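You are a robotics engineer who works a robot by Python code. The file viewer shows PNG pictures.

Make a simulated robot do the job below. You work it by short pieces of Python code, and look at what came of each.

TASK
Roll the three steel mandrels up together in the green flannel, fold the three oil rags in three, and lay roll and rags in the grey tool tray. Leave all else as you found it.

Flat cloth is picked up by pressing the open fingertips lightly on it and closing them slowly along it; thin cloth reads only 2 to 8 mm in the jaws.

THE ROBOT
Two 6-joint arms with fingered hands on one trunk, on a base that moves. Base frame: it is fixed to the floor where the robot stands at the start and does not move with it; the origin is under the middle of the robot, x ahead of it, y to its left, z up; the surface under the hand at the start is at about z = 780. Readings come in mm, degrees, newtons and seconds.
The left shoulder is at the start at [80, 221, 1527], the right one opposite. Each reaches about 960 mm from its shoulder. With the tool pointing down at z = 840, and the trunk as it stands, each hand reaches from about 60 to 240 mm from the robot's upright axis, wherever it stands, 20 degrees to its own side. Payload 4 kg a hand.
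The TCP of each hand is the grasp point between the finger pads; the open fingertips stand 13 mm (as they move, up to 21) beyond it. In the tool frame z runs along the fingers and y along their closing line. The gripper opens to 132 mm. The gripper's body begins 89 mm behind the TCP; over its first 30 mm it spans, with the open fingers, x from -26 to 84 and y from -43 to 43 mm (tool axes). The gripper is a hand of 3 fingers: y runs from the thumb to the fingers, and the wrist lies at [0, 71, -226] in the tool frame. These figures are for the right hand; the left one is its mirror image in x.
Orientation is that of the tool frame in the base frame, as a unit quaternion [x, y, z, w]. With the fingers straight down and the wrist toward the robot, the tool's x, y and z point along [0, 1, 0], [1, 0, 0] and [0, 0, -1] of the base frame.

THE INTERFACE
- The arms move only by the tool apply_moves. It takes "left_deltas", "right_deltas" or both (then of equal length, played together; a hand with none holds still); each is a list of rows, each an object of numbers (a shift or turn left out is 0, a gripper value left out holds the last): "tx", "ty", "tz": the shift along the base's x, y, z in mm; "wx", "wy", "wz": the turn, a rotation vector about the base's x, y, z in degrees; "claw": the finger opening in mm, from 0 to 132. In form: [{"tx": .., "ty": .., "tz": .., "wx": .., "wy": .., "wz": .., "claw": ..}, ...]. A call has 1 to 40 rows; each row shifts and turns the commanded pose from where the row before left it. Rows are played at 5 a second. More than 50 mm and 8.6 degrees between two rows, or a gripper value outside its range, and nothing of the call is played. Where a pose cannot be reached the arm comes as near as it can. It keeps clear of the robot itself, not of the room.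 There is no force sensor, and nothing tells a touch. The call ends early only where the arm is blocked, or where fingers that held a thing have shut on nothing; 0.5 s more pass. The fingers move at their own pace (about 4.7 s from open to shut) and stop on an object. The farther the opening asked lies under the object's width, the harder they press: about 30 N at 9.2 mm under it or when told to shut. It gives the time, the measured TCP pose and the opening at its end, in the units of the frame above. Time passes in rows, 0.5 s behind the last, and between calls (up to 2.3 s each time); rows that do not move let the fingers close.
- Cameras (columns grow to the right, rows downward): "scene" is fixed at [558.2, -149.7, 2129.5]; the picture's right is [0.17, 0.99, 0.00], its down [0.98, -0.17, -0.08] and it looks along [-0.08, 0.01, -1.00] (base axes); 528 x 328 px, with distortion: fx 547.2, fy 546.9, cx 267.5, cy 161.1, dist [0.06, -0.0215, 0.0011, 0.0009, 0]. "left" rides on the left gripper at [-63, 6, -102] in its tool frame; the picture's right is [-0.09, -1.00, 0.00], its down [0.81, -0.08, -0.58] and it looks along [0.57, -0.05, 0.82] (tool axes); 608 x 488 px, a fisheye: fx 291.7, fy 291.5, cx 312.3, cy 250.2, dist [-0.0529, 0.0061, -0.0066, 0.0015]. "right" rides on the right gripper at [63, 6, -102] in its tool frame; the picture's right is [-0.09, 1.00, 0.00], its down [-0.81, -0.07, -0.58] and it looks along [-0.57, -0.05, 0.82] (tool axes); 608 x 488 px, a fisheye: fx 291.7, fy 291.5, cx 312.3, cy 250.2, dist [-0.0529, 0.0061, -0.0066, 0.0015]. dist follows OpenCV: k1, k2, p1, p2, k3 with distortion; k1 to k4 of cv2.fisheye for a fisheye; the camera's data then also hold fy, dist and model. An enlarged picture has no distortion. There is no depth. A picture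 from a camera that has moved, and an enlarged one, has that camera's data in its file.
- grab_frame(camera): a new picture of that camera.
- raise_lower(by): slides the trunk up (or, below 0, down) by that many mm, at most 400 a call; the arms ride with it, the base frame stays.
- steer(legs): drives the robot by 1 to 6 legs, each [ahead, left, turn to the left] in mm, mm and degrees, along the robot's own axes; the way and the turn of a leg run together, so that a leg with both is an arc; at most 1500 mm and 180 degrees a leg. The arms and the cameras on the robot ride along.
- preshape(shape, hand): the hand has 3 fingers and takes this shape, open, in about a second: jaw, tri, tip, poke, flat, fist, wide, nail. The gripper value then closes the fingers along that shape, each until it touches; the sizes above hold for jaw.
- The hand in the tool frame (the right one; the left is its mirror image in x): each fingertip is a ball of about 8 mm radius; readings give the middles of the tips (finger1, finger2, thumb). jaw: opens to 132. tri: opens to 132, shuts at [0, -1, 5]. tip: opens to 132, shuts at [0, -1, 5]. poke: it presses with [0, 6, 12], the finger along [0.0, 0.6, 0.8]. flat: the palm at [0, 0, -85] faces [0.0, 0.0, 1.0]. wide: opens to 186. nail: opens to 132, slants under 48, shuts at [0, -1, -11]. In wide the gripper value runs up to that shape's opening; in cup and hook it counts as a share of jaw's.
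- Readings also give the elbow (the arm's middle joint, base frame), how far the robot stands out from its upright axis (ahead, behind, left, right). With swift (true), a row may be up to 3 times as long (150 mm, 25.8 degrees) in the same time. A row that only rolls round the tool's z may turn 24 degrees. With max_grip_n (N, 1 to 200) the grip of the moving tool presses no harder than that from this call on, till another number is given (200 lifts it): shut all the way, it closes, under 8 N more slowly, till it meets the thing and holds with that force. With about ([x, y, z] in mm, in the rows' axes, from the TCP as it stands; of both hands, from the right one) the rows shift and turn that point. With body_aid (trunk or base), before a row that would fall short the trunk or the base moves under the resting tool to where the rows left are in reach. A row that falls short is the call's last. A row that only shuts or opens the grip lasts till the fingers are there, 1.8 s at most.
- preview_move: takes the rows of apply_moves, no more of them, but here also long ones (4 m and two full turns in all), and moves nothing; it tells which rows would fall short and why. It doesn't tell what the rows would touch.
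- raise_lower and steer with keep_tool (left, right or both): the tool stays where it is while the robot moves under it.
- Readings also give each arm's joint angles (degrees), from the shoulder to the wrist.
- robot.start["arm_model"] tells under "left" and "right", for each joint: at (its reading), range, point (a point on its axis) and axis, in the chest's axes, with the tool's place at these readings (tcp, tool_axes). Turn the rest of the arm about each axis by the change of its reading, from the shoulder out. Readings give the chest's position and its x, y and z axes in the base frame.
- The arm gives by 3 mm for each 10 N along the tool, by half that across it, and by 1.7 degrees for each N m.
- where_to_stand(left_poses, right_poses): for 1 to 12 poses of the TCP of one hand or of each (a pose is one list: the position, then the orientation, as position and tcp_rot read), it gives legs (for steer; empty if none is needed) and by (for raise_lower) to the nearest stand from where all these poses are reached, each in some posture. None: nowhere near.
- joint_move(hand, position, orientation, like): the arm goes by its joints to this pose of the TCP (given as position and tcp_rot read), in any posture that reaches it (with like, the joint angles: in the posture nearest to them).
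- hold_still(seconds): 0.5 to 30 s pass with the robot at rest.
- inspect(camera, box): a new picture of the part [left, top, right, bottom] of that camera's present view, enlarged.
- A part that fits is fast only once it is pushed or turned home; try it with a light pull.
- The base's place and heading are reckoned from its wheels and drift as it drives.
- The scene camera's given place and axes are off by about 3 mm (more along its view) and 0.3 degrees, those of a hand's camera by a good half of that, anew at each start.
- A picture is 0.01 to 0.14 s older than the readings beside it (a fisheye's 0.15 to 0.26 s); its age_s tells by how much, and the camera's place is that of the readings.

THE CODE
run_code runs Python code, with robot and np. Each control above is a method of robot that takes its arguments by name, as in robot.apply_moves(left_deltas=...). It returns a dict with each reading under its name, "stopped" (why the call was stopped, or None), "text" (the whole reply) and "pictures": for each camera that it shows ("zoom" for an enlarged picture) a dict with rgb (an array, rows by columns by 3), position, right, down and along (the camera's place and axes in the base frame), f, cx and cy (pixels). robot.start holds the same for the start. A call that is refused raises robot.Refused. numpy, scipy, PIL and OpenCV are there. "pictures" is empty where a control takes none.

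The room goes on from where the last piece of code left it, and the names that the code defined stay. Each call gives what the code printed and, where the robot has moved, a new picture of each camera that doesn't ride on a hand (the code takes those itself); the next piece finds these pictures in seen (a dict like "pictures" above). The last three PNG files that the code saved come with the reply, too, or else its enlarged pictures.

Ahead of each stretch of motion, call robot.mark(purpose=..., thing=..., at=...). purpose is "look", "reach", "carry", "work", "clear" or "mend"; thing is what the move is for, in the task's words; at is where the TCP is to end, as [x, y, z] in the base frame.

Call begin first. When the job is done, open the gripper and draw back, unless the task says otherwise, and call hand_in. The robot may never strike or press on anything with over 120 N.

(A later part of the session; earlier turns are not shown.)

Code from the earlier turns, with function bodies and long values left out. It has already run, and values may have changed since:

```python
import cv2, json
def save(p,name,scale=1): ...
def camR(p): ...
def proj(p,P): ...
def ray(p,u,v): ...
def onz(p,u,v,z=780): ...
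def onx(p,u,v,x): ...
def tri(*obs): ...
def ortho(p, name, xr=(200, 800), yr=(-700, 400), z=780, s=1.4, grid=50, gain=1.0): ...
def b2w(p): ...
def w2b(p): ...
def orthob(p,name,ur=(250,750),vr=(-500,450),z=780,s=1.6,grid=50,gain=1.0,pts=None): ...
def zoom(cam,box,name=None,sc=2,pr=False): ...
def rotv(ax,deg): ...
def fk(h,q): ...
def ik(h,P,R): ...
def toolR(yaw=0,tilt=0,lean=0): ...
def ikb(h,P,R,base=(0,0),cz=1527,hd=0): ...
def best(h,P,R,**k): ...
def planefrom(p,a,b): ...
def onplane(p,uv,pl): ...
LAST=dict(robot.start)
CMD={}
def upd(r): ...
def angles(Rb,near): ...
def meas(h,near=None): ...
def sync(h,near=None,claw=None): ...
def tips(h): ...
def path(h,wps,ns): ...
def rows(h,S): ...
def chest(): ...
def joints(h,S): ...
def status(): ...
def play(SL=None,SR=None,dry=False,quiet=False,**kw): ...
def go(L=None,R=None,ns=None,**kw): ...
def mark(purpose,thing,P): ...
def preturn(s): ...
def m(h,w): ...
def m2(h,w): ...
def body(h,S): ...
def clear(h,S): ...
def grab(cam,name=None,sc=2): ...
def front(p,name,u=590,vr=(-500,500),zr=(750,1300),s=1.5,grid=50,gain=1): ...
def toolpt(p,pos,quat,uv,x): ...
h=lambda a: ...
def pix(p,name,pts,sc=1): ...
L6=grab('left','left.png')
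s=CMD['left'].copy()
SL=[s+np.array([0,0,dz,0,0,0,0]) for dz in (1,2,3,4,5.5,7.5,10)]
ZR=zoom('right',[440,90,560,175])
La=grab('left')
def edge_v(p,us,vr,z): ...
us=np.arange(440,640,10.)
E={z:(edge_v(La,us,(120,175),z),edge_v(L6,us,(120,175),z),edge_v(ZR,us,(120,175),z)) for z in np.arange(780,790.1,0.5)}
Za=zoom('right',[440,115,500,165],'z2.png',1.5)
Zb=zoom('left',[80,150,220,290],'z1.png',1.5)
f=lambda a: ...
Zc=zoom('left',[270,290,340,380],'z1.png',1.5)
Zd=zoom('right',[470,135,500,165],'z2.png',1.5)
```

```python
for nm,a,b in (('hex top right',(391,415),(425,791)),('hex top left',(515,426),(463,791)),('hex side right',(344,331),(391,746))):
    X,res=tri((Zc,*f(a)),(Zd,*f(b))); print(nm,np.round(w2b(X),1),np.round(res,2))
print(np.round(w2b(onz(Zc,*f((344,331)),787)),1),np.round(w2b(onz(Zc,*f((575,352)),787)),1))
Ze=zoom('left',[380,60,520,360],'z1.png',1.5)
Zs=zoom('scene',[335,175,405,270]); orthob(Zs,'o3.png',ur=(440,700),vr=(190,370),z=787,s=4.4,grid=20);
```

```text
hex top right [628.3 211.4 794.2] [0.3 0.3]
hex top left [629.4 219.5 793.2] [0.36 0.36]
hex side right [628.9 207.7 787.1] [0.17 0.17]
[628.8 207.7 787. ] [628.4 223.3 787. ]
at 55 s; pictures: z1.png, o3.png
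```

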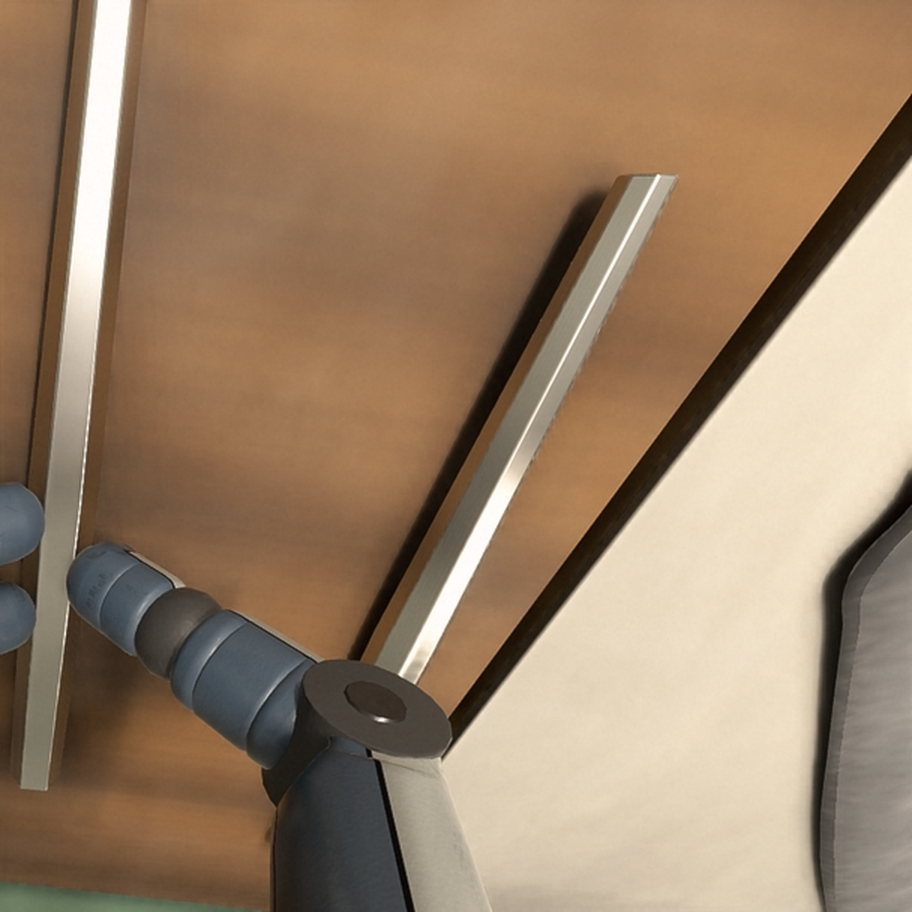

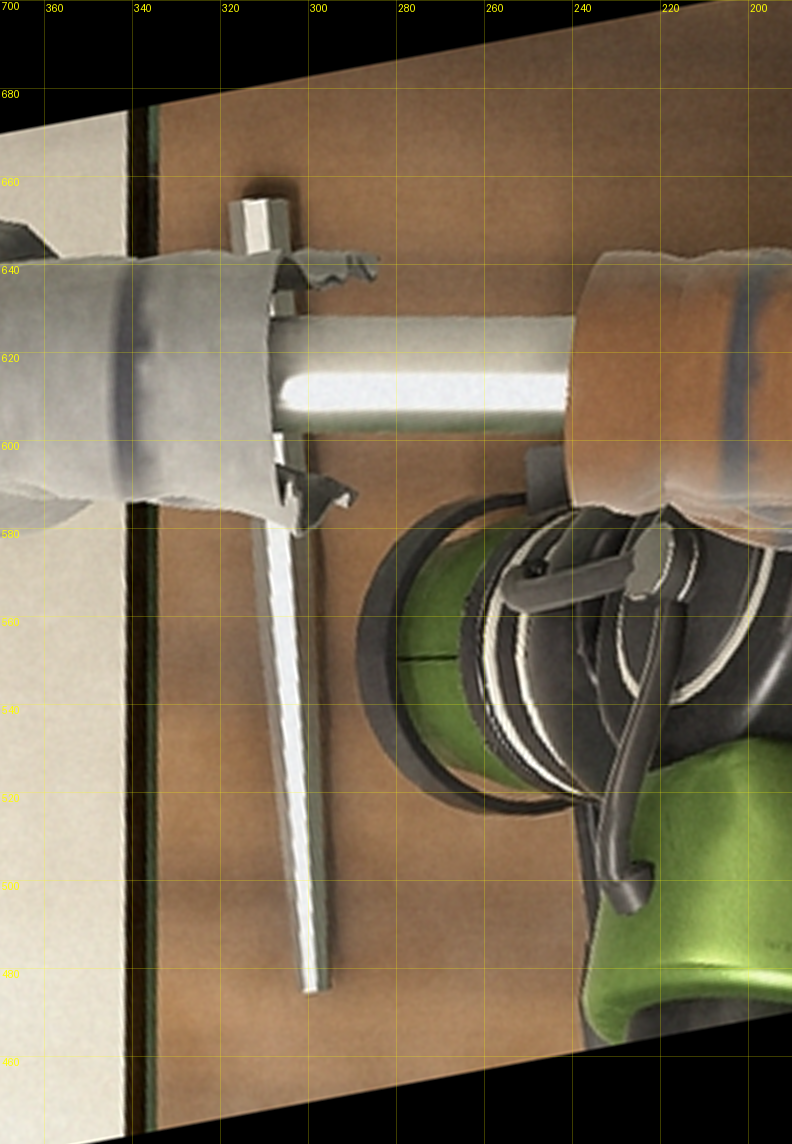

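```python
mark('mend','hexagonal steel mandrel',[553,210.3,793.5])
s=CMD['left'].copy(); s[6]=22; s[2]=803
SL=np.vstack([[s],path('left',[[552.5,210.3,803,-88.3,-7,0,22],[552.5,210.3,793.3,-88.3,-7,0,22]],[3,3])]); SL[:,6]=22; SL[1:3,2]=803
r=play(SL); print(LAST['left_fingertips'])
s1=CMD['left'].copy(); s1[6]=0
r=play([s1,s1,s1],None,max_grip_n=15); print(LAST['left_fingertips'])
Za=zoom('left',[250,150,370,270],'z1.png',1.2)
```

```text
left cmd [552.5, 210.3, 793.3, -88.3, -7.0, 0.0, 22.0] 
    meas [553.6, 209.2, 795.7, -88.4, -6.5, 0.2, 22.1] q [-12.7, 27.4, 0.0, 33.5, -45.8, -79.6, -59.1] 
    tips [[543.4, 191.5, 788.5], [566.0, 192.7, 788.5], [553.2, 229.5, 793.4]]
right cmd [369.4, -220.0, 990.5, 105.0, -0.1, -45.0, 132.0] 
    meas [369.9, -220.5, 990.2, 105.1, -0.0, -45.0, 132.0] q [-13.6, -40.9, 0.0, 125.7, -52.2, -52.7, -53.5] 
    tips [[345.8, -150.4, 977.9], [362.7, -146.3, 995.6], [391.8, -292.2, 988.0]]
t 57.1 chest [0.8, -1.3, 1527.3] base [-2.6, -0.8, -20.8] stopped None
[[-10.7, 18.1, 5.1], [11.9, 17.5, 5.3], [0.2, -19.9, 4.6]]
left cmd [552.5, 210.3, 793.3, -88.3, -7.0, 0.0, 0.0] 
    meas [553.8, 209.7, 795.2, -88.3, -6.7, 0.3, 10.8] q [-12.7, 27.4, 0.0, 33.4, -45.8, -79.6, -59.0] 
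    tips [[542.8, 196.6, 788.9], [566.2, 197.1, 788.5], [553.1, 224.1, 793.5]]
right cmd [369.4, -220.0, 990.5, 105.0, -0.1, -45.0, 132.0] 
    meas [370.0, -220.2, 990.3, 105.1, -0.2, -45.0, 132.0] q [-13.6, -41.0, 0.0, 125.7, -52.3, -52.7, -53.4] 
    tips [[345.8, -150.2, 977.8], [362.8, -146.1, 995.5], [392.0, -291.9, 988.3]]
t 58.4 chest [1.4, -1.2, 1527.2] base [-2.6, -0.8, -20.8] stopped None
[[-11.5, 13.4, 4.7], [11.9, 13.7, 5.2], [-0.3, -14.1, 3.4]]
at 58 s; pictures: scene, z1.png
```

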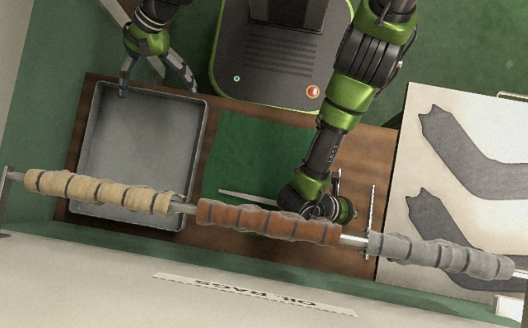

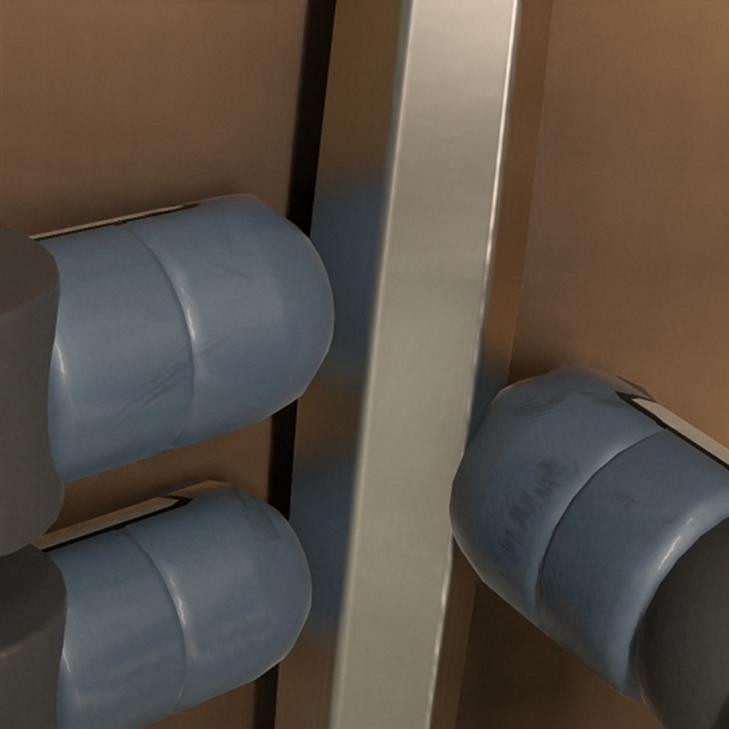

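```python
s=CMD['left'].copy(); SL=[s+np.array([0,0,dz,0,0,0,0]) for dz in (1.5,3.5,6.5,10,13)]
r=play(SL); print(LAST['left_fingertips'])
Za=zoom('left',[250,150,370,270],'z1.png',1.2); Za=zoom('right',[470,110,550,180],'z2.png',1.2)
```

```text
left cmd [552.5, 210.3, 806.3, -88.3, -7.0, 0.0, 0.0] 
    meas [552.3, 210.0, 806.4, -88.4, -6.7, 0.0, 0.0] q [-12.7, 24.7, 0.0, 40.1, -45.4, -82.5, -62.0] 
    tips [[540.4, 201.8, 800.3], [563.6, 203.6, 800.7], [552.3, 217.8, 803.2]]
right cmd [369.4, -220.0, 990.5, 105.0, -0.1, -45.0, 132.0] 
    meas [370.0, -220.3, 990.3, 105.0, -0.1, -45.0, 132.0] q [-13.6, -41.0, 0.0, 125.7, -52.3, -52.7, -53.4] 
    tips [[346.0, -150.2, 977.9], [362.9, -146.1, 995.6], [391.9, -292.0, 988.2]]
t 60.0 chest [1.7, -1.2, 1527.2] base [-2.6, -0.8, -20.8] stopped None
[[-12.2, 8.5, 5.1], [11.1, 7.3, 4.9], [0.2, -7.4, 4.1]]
at 60 s; pictures: scene, z1.png, z2.png
```

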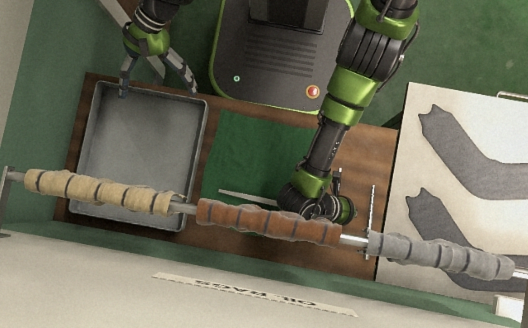

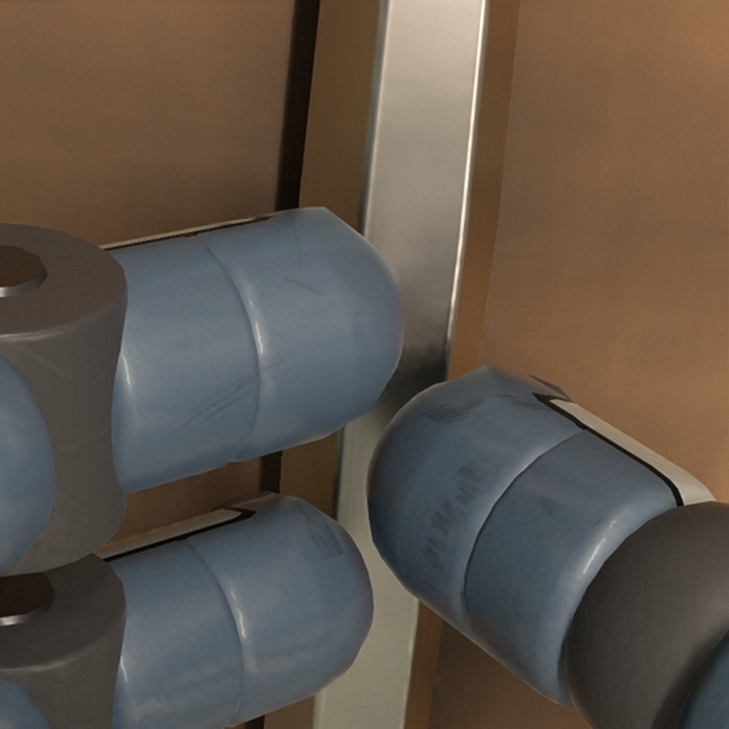

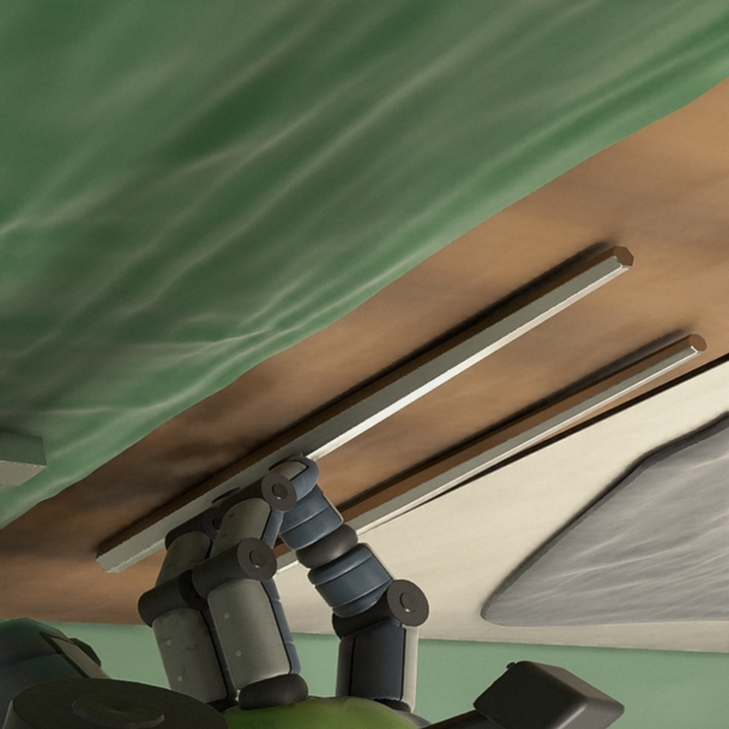

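```python
L9=grab('left'); orthob(L9,'o1.png',ur=(420,690),vr=(140,350),z=790,s=3.6,grid=20);
def tipz(s,tool): return s[:3]+toolR(*s[3:6])@np.array(tool,float)
def tcp_for(P,ang,tool): return np.array(P,float)-toolR(*ang)@np.array(tool,float)
```

```text
at 60 s; pictures: o1.png
```

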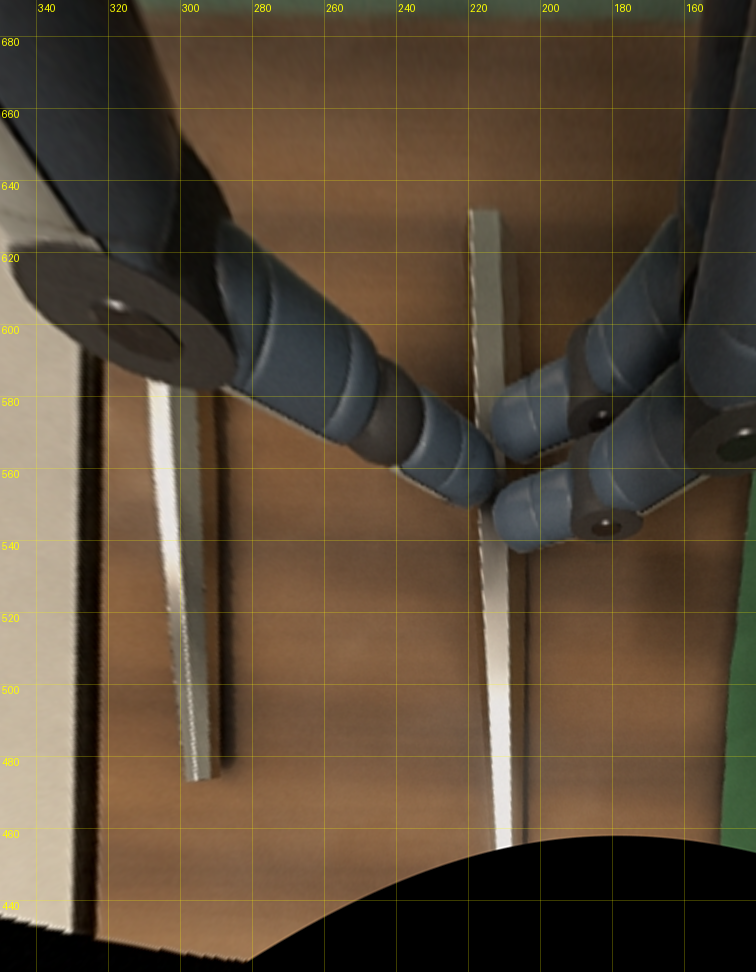

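```python
sync('left',claw=0)
ang=(-88.3,-7,0); ft=(0,22.5,5)
def W(P,ang,tool,claw): return np.concatenate([tcp_for(P,ang,tool),ang,[claw]])
mark('mend','hexagonal steel mandrel',tcp_for([553,219,789],ang,ft))
s0=CMD['left'].copy(); s0[6]=30
r=play([s0,s0],None,quiet=True,max_grip_n=15)
SL=path('left',[W([553.5,191,795,],ang,ft,30),W([553.5,193,788.8],ang,ft,30),W([553,219,788.8],ang,ft,30)],[2,2,6]); SL[:,6]=30
clear('left',SL); r=play(SL)
mark('reach','octagonal steel mandrel',[575,300,794])
SL=path('left',[[548,240,813,-88,-4,2,26],[543,296,812,-86.5,1,2,25],[548,298.3,799,-86.4,1.5,1.5,25]],[3,4,3])
clear('left',SL); r=play(SL)
L9=grab('left','left.png'); orthob(L9,'o1.png',ur=(420,690),vr=(140,350),z=790,s=3.6,grid=20);
```

```text
left elbow min [ 273.  176. 1206.] max [ 283.  189. 1213.] | wrist min [ 555.  114. 1012.] max [ 556.  143. 1021.]
left cmd [552.4, 240.7, 796.5, -88.3, -7.0, 0.0, 30.0] 
    meas [552.9, 240.8, 796.9, -88.4, -7.1, -0.0, 30.2] q [-9.2, 25.3, 0.0, 37.1, -47.2, -78.9, -62.5] 
    tips [[541.9, 218.0, 788.9], [565.3, 218.5, 789.4], [552.2, 265.1, 795.2]]
right cmd [369.4, -220.0, 990.5, 105.0, -0.1, -45.0, 132.0] 
    meas [370.1, -220.4, 990.2, 105.0, 0.0, -45.0, 132.0] q [-13.6, -41.0, 0.0, 125.7, -52.3, -52.7, -53.4] 
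    tips [[346.2, -150.2, 978.0], [363.1, -146.2, 995.7], [391.9, -292.1, 987.9]]
t 63.8 chest [1.5, -1.3, 1527.2] base [-2.6, -0.8, -20.8] stopped None
left elbow min [ 226.  191. 1180.] max [ 265.  225. 1201.] | wrist min [ 539.  145. 1017.] max [ 552.  233. 1039.]
left cmd [548.0, 298.3, 799.0, -86.4, 1.5, 1.5, 25.0] 
    meas [548.0, 299.1, 799.4, -86.6, 1.3, 1.2, 25.1] q [1.6, 19.4, 0.0, 49.5, -40.7, -73.8, -74.2] 
    tips [[537.1, 277.4, 794.8], [561.3, 279.8, 794.9], [547.2, 321.6, 795.3]]
right cmd [369.4, -220.0, 990.5, 105.0, -0.1, -45.0, 132.0] 
    meas [370.3, -219.9, 990.2, 105.0, -0.1, -44.9, 132.0] q [-13.6, -41.0, 0.0, 125.7, -52.3, -52.7, -53.4] 
    tips [[346.2, -149.8, 977.8], [363.2, -145.7, 995.4], [392.1, -291.6, 988.1]]
t 66.2 chest [2.1, -0.8, 1527.2] base [-2.6, -0.8, -20.8] stopped None
at 66 s; pictures: scene, left.png, o1.png
```

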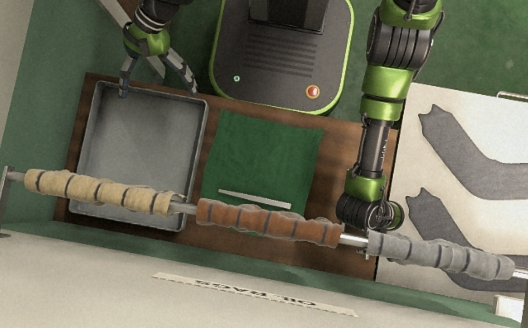

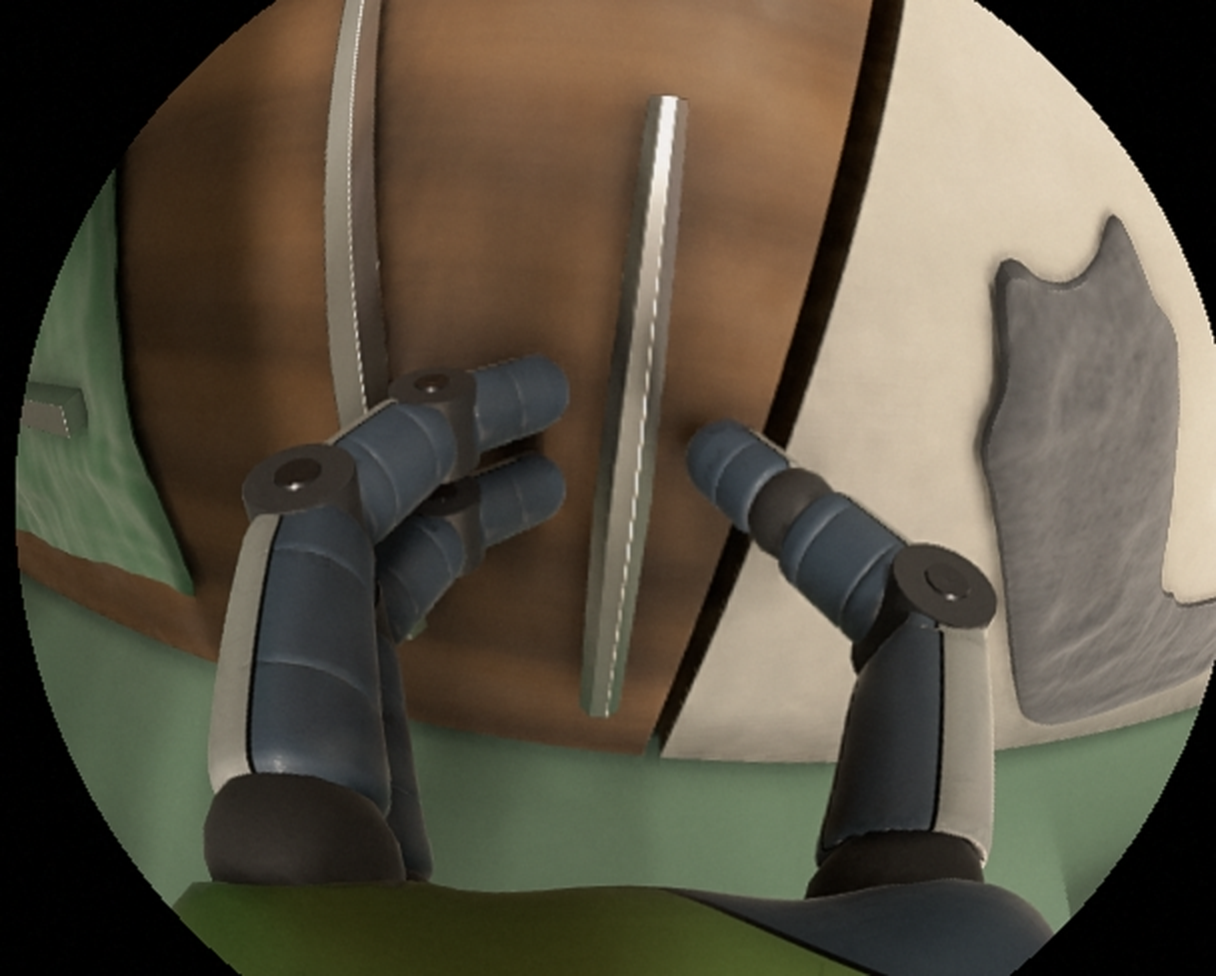

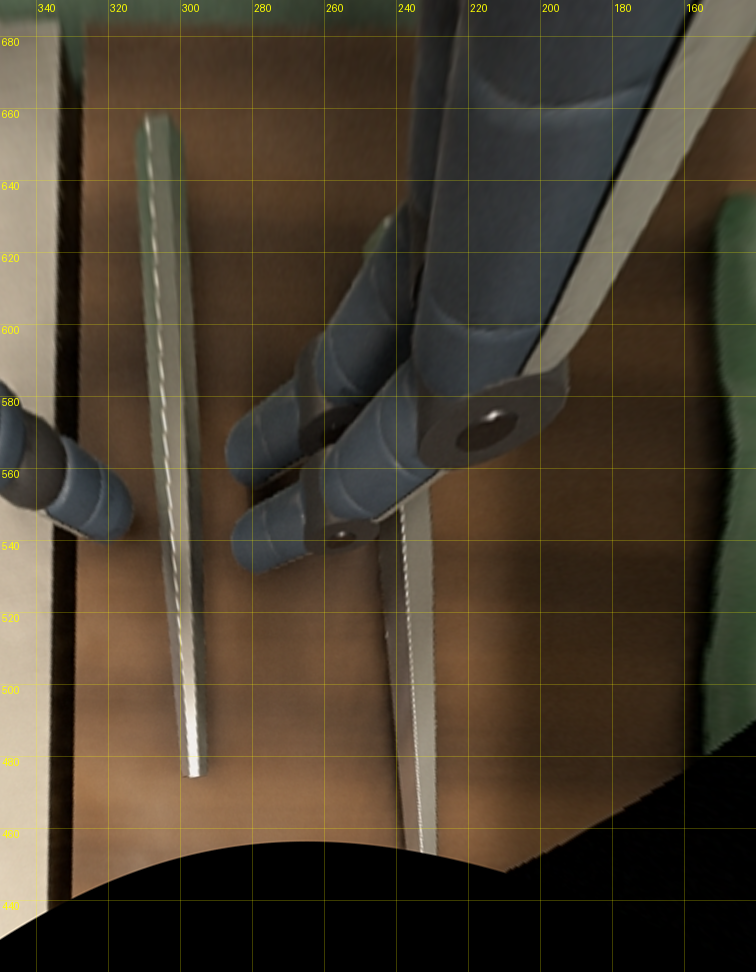

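```python
SL=path('left',[[576,300.8,793,-86.8,1.8,0.8,24]],[5]); clear('left',SL); r=play(SL)
s1=CMD['left'].copy(); s1[6]=0
r=play([s1,s1,s1],None,max_grip_n=15); print(LAST['left_fingertips'])
mark('carry','octagonal steel mandrel',[526,0,796])
s=CMD['left'].copy(); SL=[s+np.array([-du,0,dz,0,0,0,0]) for du,dz in ((0,2),(2,5),(10,8),(25,11),(40,15))]
r=play(SL); print(LAST['left_fingertips'])
L9=grab('left','left.png')
```

```text
left elbow min [ 247.  225. 1189.] max [ 294.  228. 1217.] | wrist min [ 549.  234. 1021.] max [ 577.  237. 1026.]
left cmd [576.0, 300.8, 793.0, -86.8, 1.8, 0.8, 24.0] 
    meas [575.6, 301.5, 794.6, -86.5, 1.7, 0.7, 24.3] q [2.0, 28.2, 0.0, 34.1, -41.6, -69.0, -70.4] 
    tips [[564.2, 281.0, 790.2], [588.8, 282.3, 790.2], [574.4, 321.2, 789.5]]
right cmd [369.4, -220.0, 990.5, 105.0, -0.1, -45.0, 132.0] 
    meas [369.8, -220.2, 990.1, 105.0, -0.1, -45.0, 132.0] q [-13.6, -40.9, 0.0, 125.7, -52.2, -52.7, -53.5] 
    tips [[345.8, -150.0, 977.7], [362.8, -146.0, 995.4], [391.7, -291.9, 988.0]]
t 67.7 chest [1.0, -0.8, 1527.2] base [-2.6, -0.8, -20.8] stopped None
left cmd [576.0, 300.8, 793.0, -86.8, 1.8, 0.8, 0.0] 
    meas [576.5, 301.3, 794.2, -86.6, 1.8, 0.9, 11.1] q [2.0, 28.1, 0.0, 34.3, -41.5, -68.9, -70.5] 
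    tips [[565.5, 288.7, 788.9], [589.1, 289.0, 788.9], [576.1, 314.1, 791.1]]
right cmd [369.4, -220.0, 990.5, 105.0, -0.1, -45.0, 132.0] 
    meas [370.0, -220.2, 990.3, 105.0, -0.1, -45.0, 132.0] q [-13.6, -41.0, 0.0, 125.7, -52.3, -52.7, -53.4] 
    tips [[346.0, -150.1, 977.9], [362.9, -146.0, 995.6], [391.8, -291.9, 988.2]]
t 69.3 chest [1.6, -1.0, 1527.2] base [-2.6, -0.8, -20.8] stopped None
[[-11.8, 11.7, 5.5], [11.7, 12.8, 5.9], [0.3, -12.9, 2.7]]
left cmd [536.0, 300.8, 808.0, -86.8, 1.8, 0.8, 0.0] 
    meas [535.8, 301.2, 808.0, -86.6, 1.8, 0.9, 0.0] q [2.2, 16.3, 0.0, 55.7, -39.6, -76.1, -77.1] 
    tips [[525.0, 293.3, 803.5], [548.7, 293.2, 803.4], [535.1, 308.8, 803.3]]
right cmd [369.4, -220.0, 990.5, 105.0, -0.1, -45.0, 132.0] 
    meas [370.1, -220.1, 990.3, 105.0, -0.1, -44.9, 132.0] q [-13.6, -40.9, 0.0, 125.7, -52.2, -52.7, -53.5] 
    tips [[346.1, -149.9, 977.9], [363.1, -145.9, 995.5], [392.0, -291.8, 988.2]]
t 70.9 chest [1.5, -0.7, 1527.2] base [-2.6, -0.8, -20.8] stopped None
[[-11.3, 7.1, 4.6], [12.3, 8.6, 5.1], [-0.3, -7.8, 4.4]]
at 71 s; pictures: scene, left.png
```

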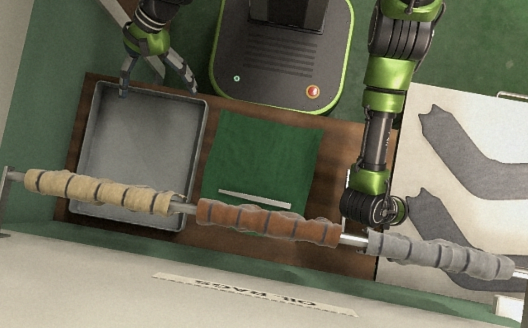

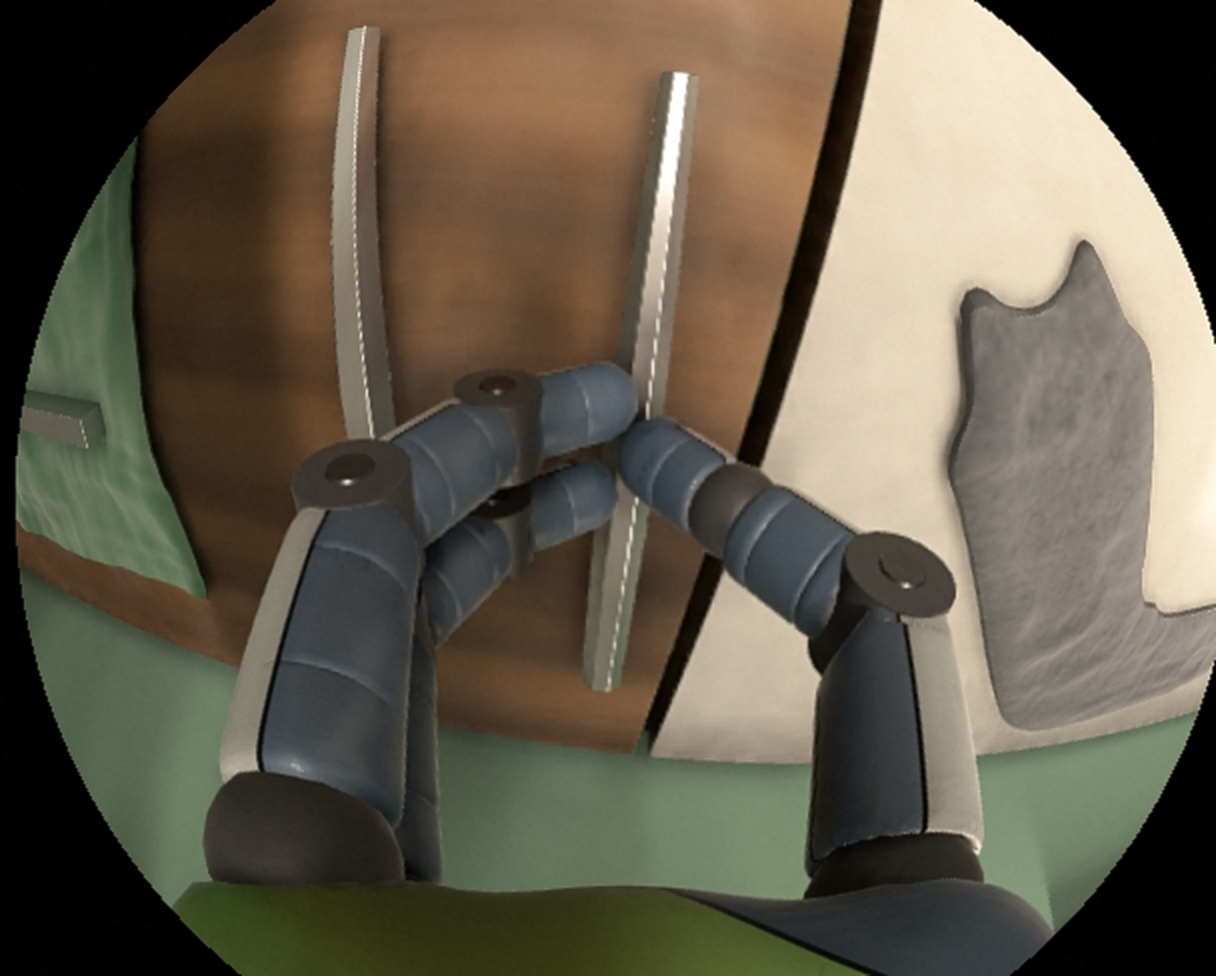

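```python
sync('left',claw=0)
orthob(L9,'o1.png',ur=(420,690),vr=(140,350),z=790,s=3.6,grid=20);
Zd=zoom('right',[535,128,565,158],'z2.png',1.5); Ze=zoom('right',[490,160,520,190],'z1.png',1.5)
```

```text
at 71 s; pictures: o1.png, z2.png, z1.png
```

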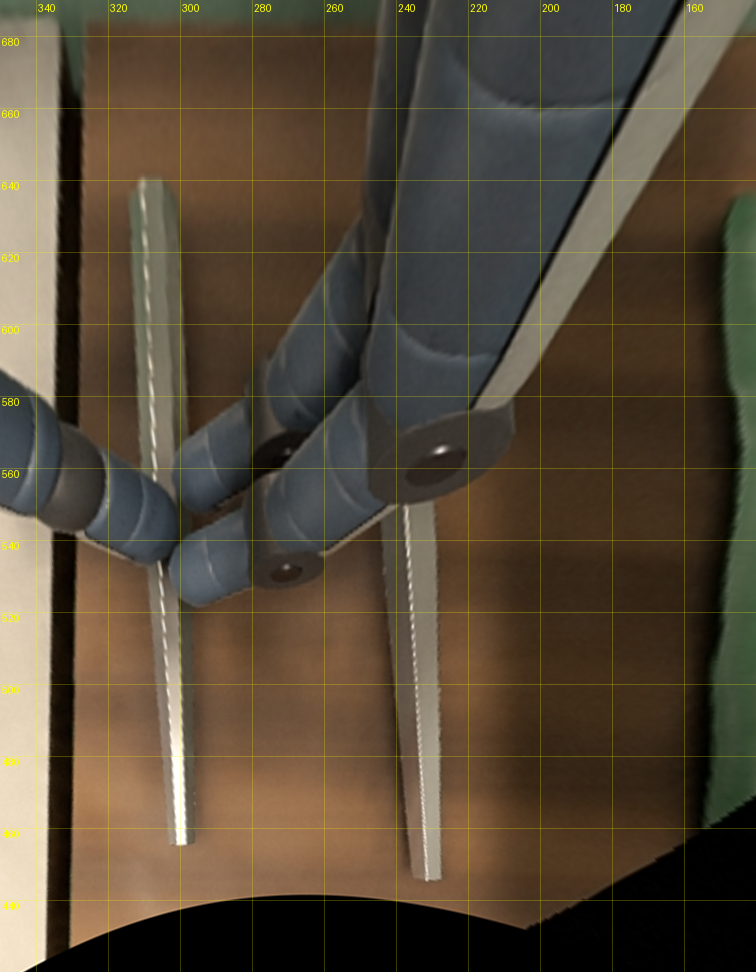

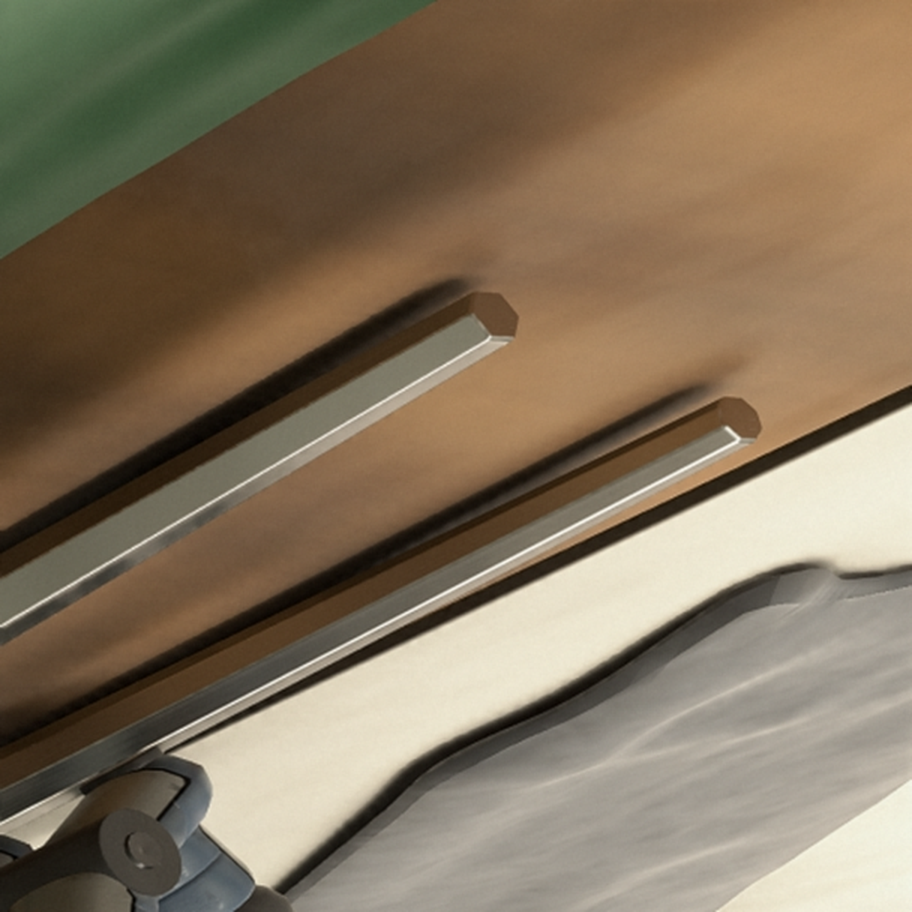

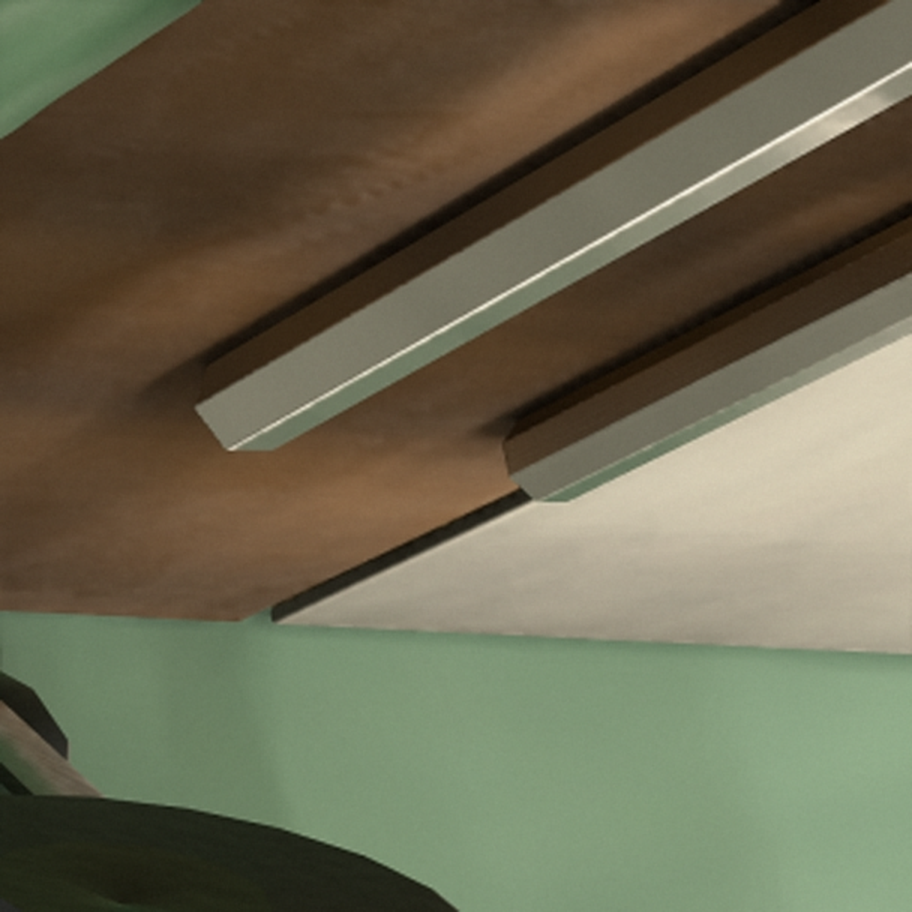

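```python
mark('mend','octagonal steel mandrel',[559.5,303.5,792.5])
s0=CMD['left'].copy(); s0[6]=21
SL=np.vstack([[s0],path('left',[[548,303,806,-87.5,4,0.3,21],[559.5,303.7,794.3,-87.5,5,0,21]],[3,3])]); SL[:,6]=21
r=play(SL); print(LAST['left_fingertips'])
s1=CMD['left'].copy(); s1[6]=0; s2=s1.copy(); s2[2]=793.3; s3=s1.copy(); s3[2]=792.2
r=play([s2,s3,s3,s3],None,max_grip_n=13); print(LAST['left_fingertips'])
Za=zoom('left',[250,150,370,270],'z1.png',1.2)
```

```text
left cmd [559.5, 303.7, 794.3, -87.5, 5.0, 0.0, 21.0] 
    meas [559.8, 304.1, 795.9, -87.4, 4.6, -0.2, 20.5] q [3.8, 23.7, 0.0, 42.6, -38.0, -70.3, -76.7] 
    tips [[548.5, 284.9, 792.2], [572.8, 286.0, 792.0], [558.7, 322.0, 790.3]]
right cmd [369.4, -220.0, 990.5, 105.0, -0.1, -45.0, 132.0] 
    meas [369.4, -220.2, 990.3, 105.1, -0.2, -45.0, 132.0] q [-13.6, -40.9, 0.0, 125.7, -52.2, -52.7, -53.4] 
    tips [[345.3, -150.1, 977.8], [362.2, -146.0, 995.5], [391.4, -291.9, 988.3]]
t 73.5 chest [0.6, -0.7, 1527.3] base [-2.6, -0.8, -20.8] stopped None
[[-12.1, 18.3, 5.2], [12.2, 18.3, 5.3], [-0.3, -18.3, 4.2]]
left cmd [559.5, 303.7, 792.2, -87.5, 5.0, 0.0, 0.0] 
    meas [560.9, 304.3, 794.4, -87.6, 4.5, -0.1, 11.6] q [3.8, 24.0, 0.0, 41.9, -38.1, -69.9, -76.4] 
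    tips [[549.4, 291.7, 789.5], [574.0, 292.2, 790.1], [560.2, 317.1, 791.0]]
right cmd [369.4, -220.0, 990.5, 105.0, -0.1, -45.0, 132.0] 
    meas [369.9, -220.1, 990.3, 105.0, -0.1, -45.0, 132.0] q [-13.6, -40.9, 0.0, 125.7, -52.2, -52.7, -53.5] 
    tips [[345.9, -149.9, 977.9], [362.8, -145.9, 995.6], [391.8, -291.8, 988.2]]
t 74.8 chest [1.1, -0.7, 1527.2] base [-2.6, -0.8, -20.8] stopped None
[[-12.0, 11.7, 5.9], [12.6, 12.3, 5.3], [-0.2, -13.0, 2.4]]
at 75 s; pictures: scene, z1.png
```

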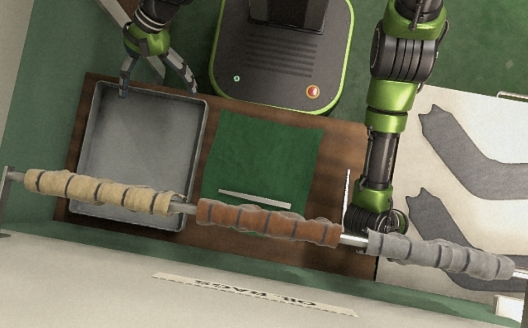

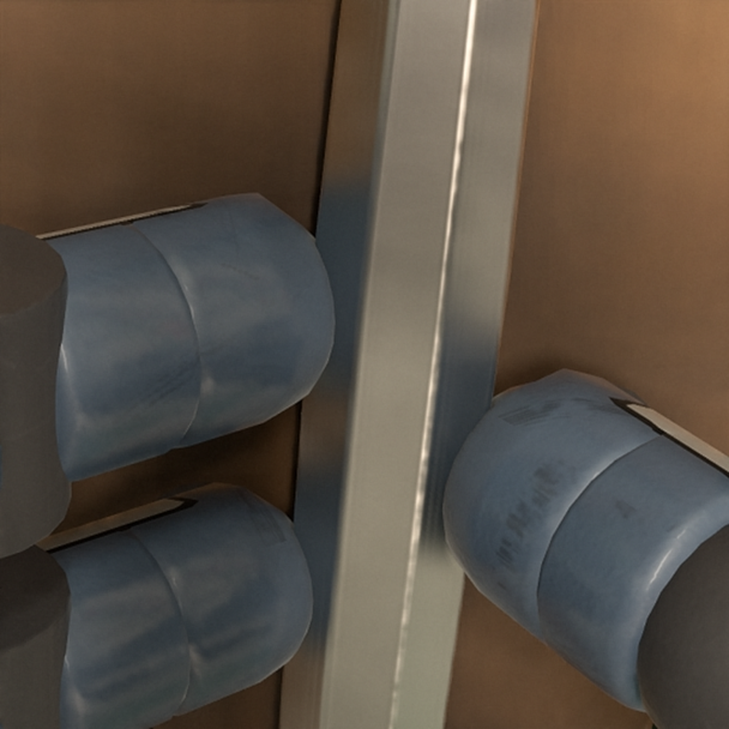

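```python
mark('carry','octagonal steel mandrel',[405,259,794])
SL=path('left',[[545,303,793.6,-87,4,0,0],[465,295,793.6,-79,3,0,0],[420,273,793.6,-48,3,0,0],[405,259,793.6,-2,3,0,0]],[3,6,7,9])
clear('left',SL); r=play(SL,dry=True)
```

```text
left elbow min [ 142.  222. 1156.] max [ 265.  233. 1200.] | wrist min [ 459.  229. 1023.] max [ 560.  257. 1024.]
left rows 25 max step 16.1 mm 6.8 deg min margin 5 max dq 6 end q [5.0, 5.0, 68.0, -5.0, -110.0, -8.0]
every row is in reach
left fingertips at the last pose, as now bent (base frame): [[477.0, 86.0, 789.0], [486.0, 108.0, 789.0], [458.0, 106.0, 790.0]]
at 75 s; pictures: scene
```

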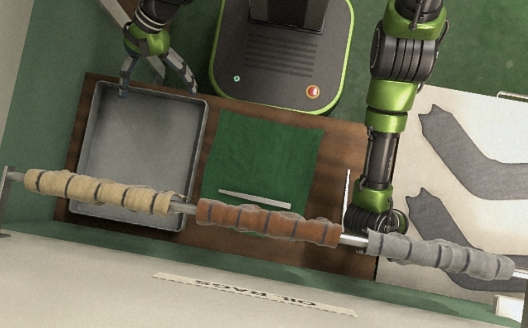

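```python
r=play(SL[:9]); print(LAST['left_fingertips'])
L9=grab('left','left.png'); orthob(L9,'o1.png',ur=(330,690),vr=(140,350),z=790,s=2.8,grid=20);
```

```text
left cmd [465.0, 295.0, 793.6, -79.0, 3.0, 0.0, 0.0] 
    meas [465.4, 294.9, 794.8, -79.1, 2.8, -0.0, 11.6] q [2.4, 6.3, 0.0, 66.9, -37.1, -81.7, -73.1] 
    tips [[455.9, 280.9, 789.5], [480.1, 285.0, 790.1], [462.8, 307.5, 791.8]]
right cmd [369.4, -220.0, 990.5, 105.0, -0.1, -45.0, 132.0] 
    meas [369.9, -220.1, 990.4, 105.0, -0.1, -45.0, 132.0] q [-13.6, -40.9, 0.0, 125.7, -52.2, -52.7, -53.5] 
    tips [[345.9, -149.9, 978.0], [362.8, -145.9, 995.7], [391.8, -291.8, 988.3]]
t 77.2 chest [1.1, -0.6, 1527.2] base [-2.6, -0.8, -20.8] stopped None
[[-12.0, 11.7, 5.9], [12.6, 12.3, 5.3], [-0.2, -13.0, 2.4]]
at 77 s; pictures: scene, left.png, o1.png
```

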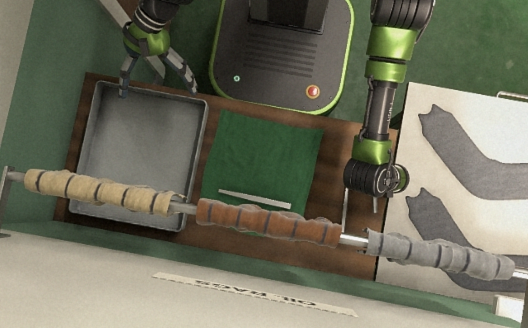

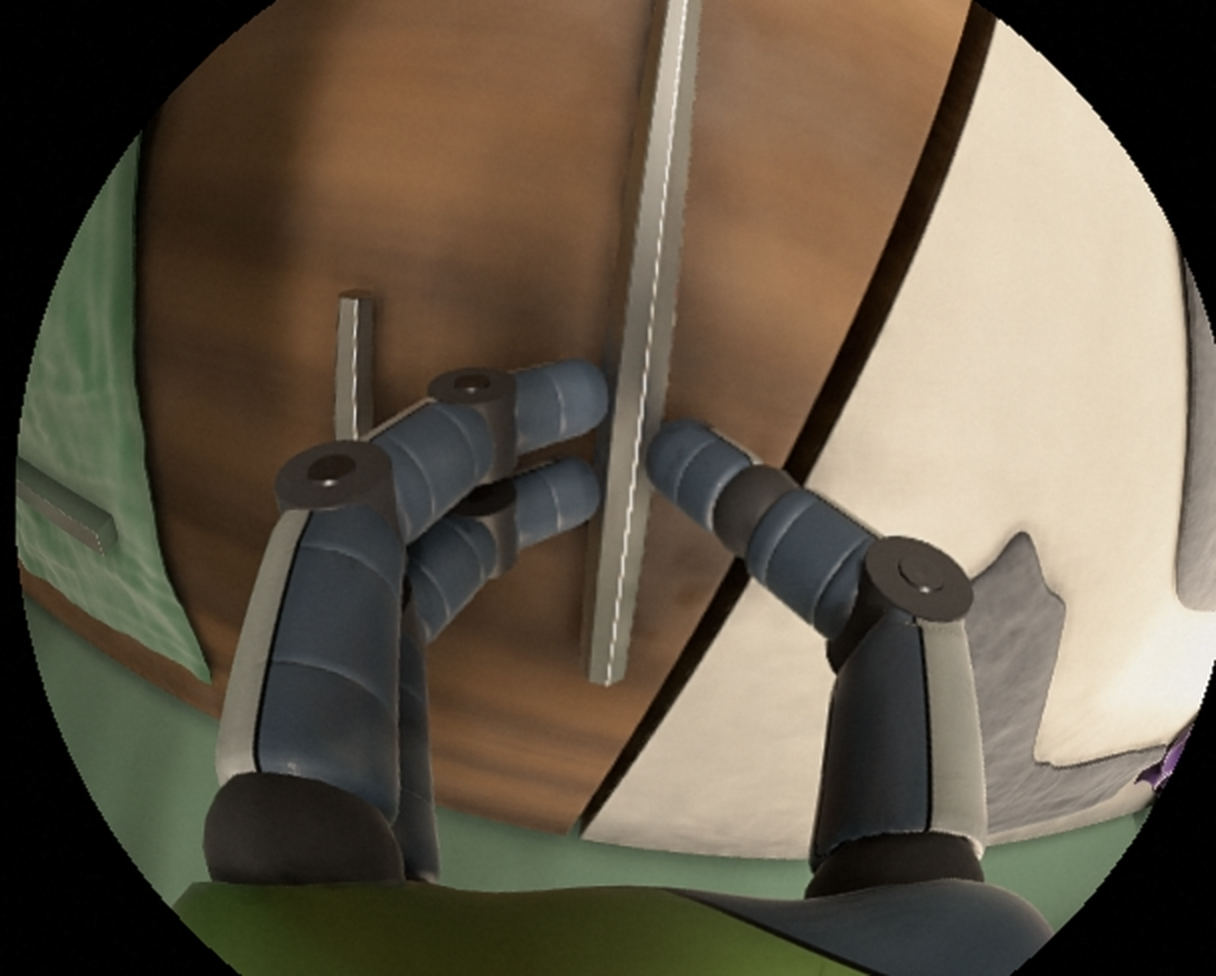

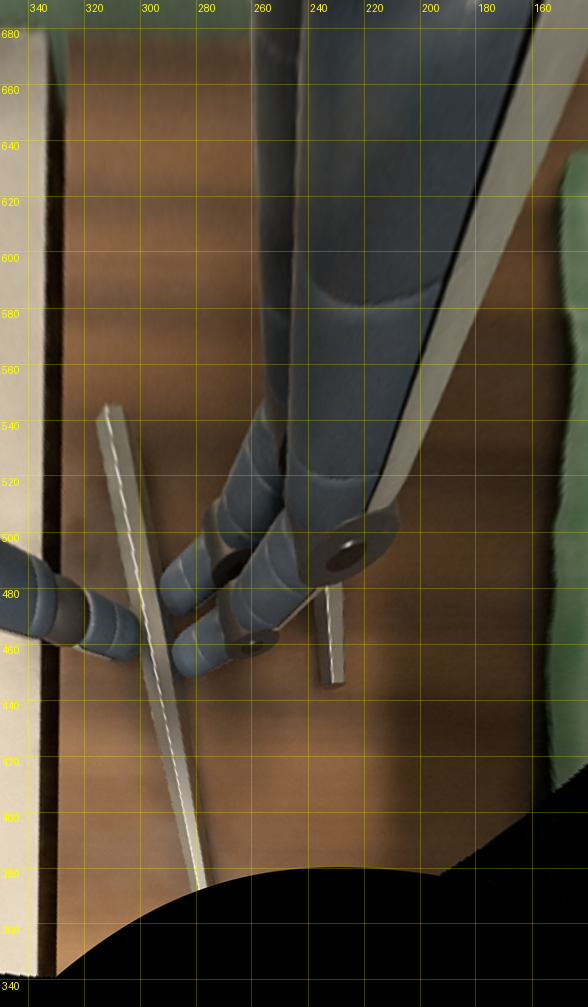

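```python
r=play(SL[9:]); print(LAST['left_fingertips'])
L9=grab('left','left.png'); orthob(L9,'o1.png',ur=(330,690),vr=(100,350),z=790,s=2.8,grid=20);
Zd=zoom('right',[500,70,590,160],'z2.png',1.2)
```

```text
left cmd [405.0, 259.0, 793.6, -2.0, 3.0, 0.0, 0.0] 
    meas [405.3, 258.8, 795.0, -2.1, 2.9, -0.2, 11.3] q [5.5, 4.5, 0.0, 69.2, -4.7, -110.5, -7.8] 
    tips [[416.8, 246.4, 789.7], [418.3, 270.9, 790.3], [392.4, 259.1, 791.9]]
right cmd [369.4, -220.0, 990.5, 105.0, -0.1, -45.0, 132.0] 
    meas [369.9, -220.1, 990.3, 105.0, -0.1, -45.0, 132.0] q [-13.6, -40.9, 0.0, 125.7, -52.2, -52.7, -53.5] 
    tips [[345.9, -149.9, 977.9], [362.8, -145.9, 995.6], [391.8, -291.8, 988.2]]
t 81.0 chest [1.1, -0.5, 1527.2] base [-2.6, -0.8, -20.8] stopped None
[[-12.0, 11.7, 5.9], [12.6, 12.3, 5.3], [-0.2, -13.0, 2.4]]
at 81 s; pictures: scene, left.png, o1.png, z2.png
```

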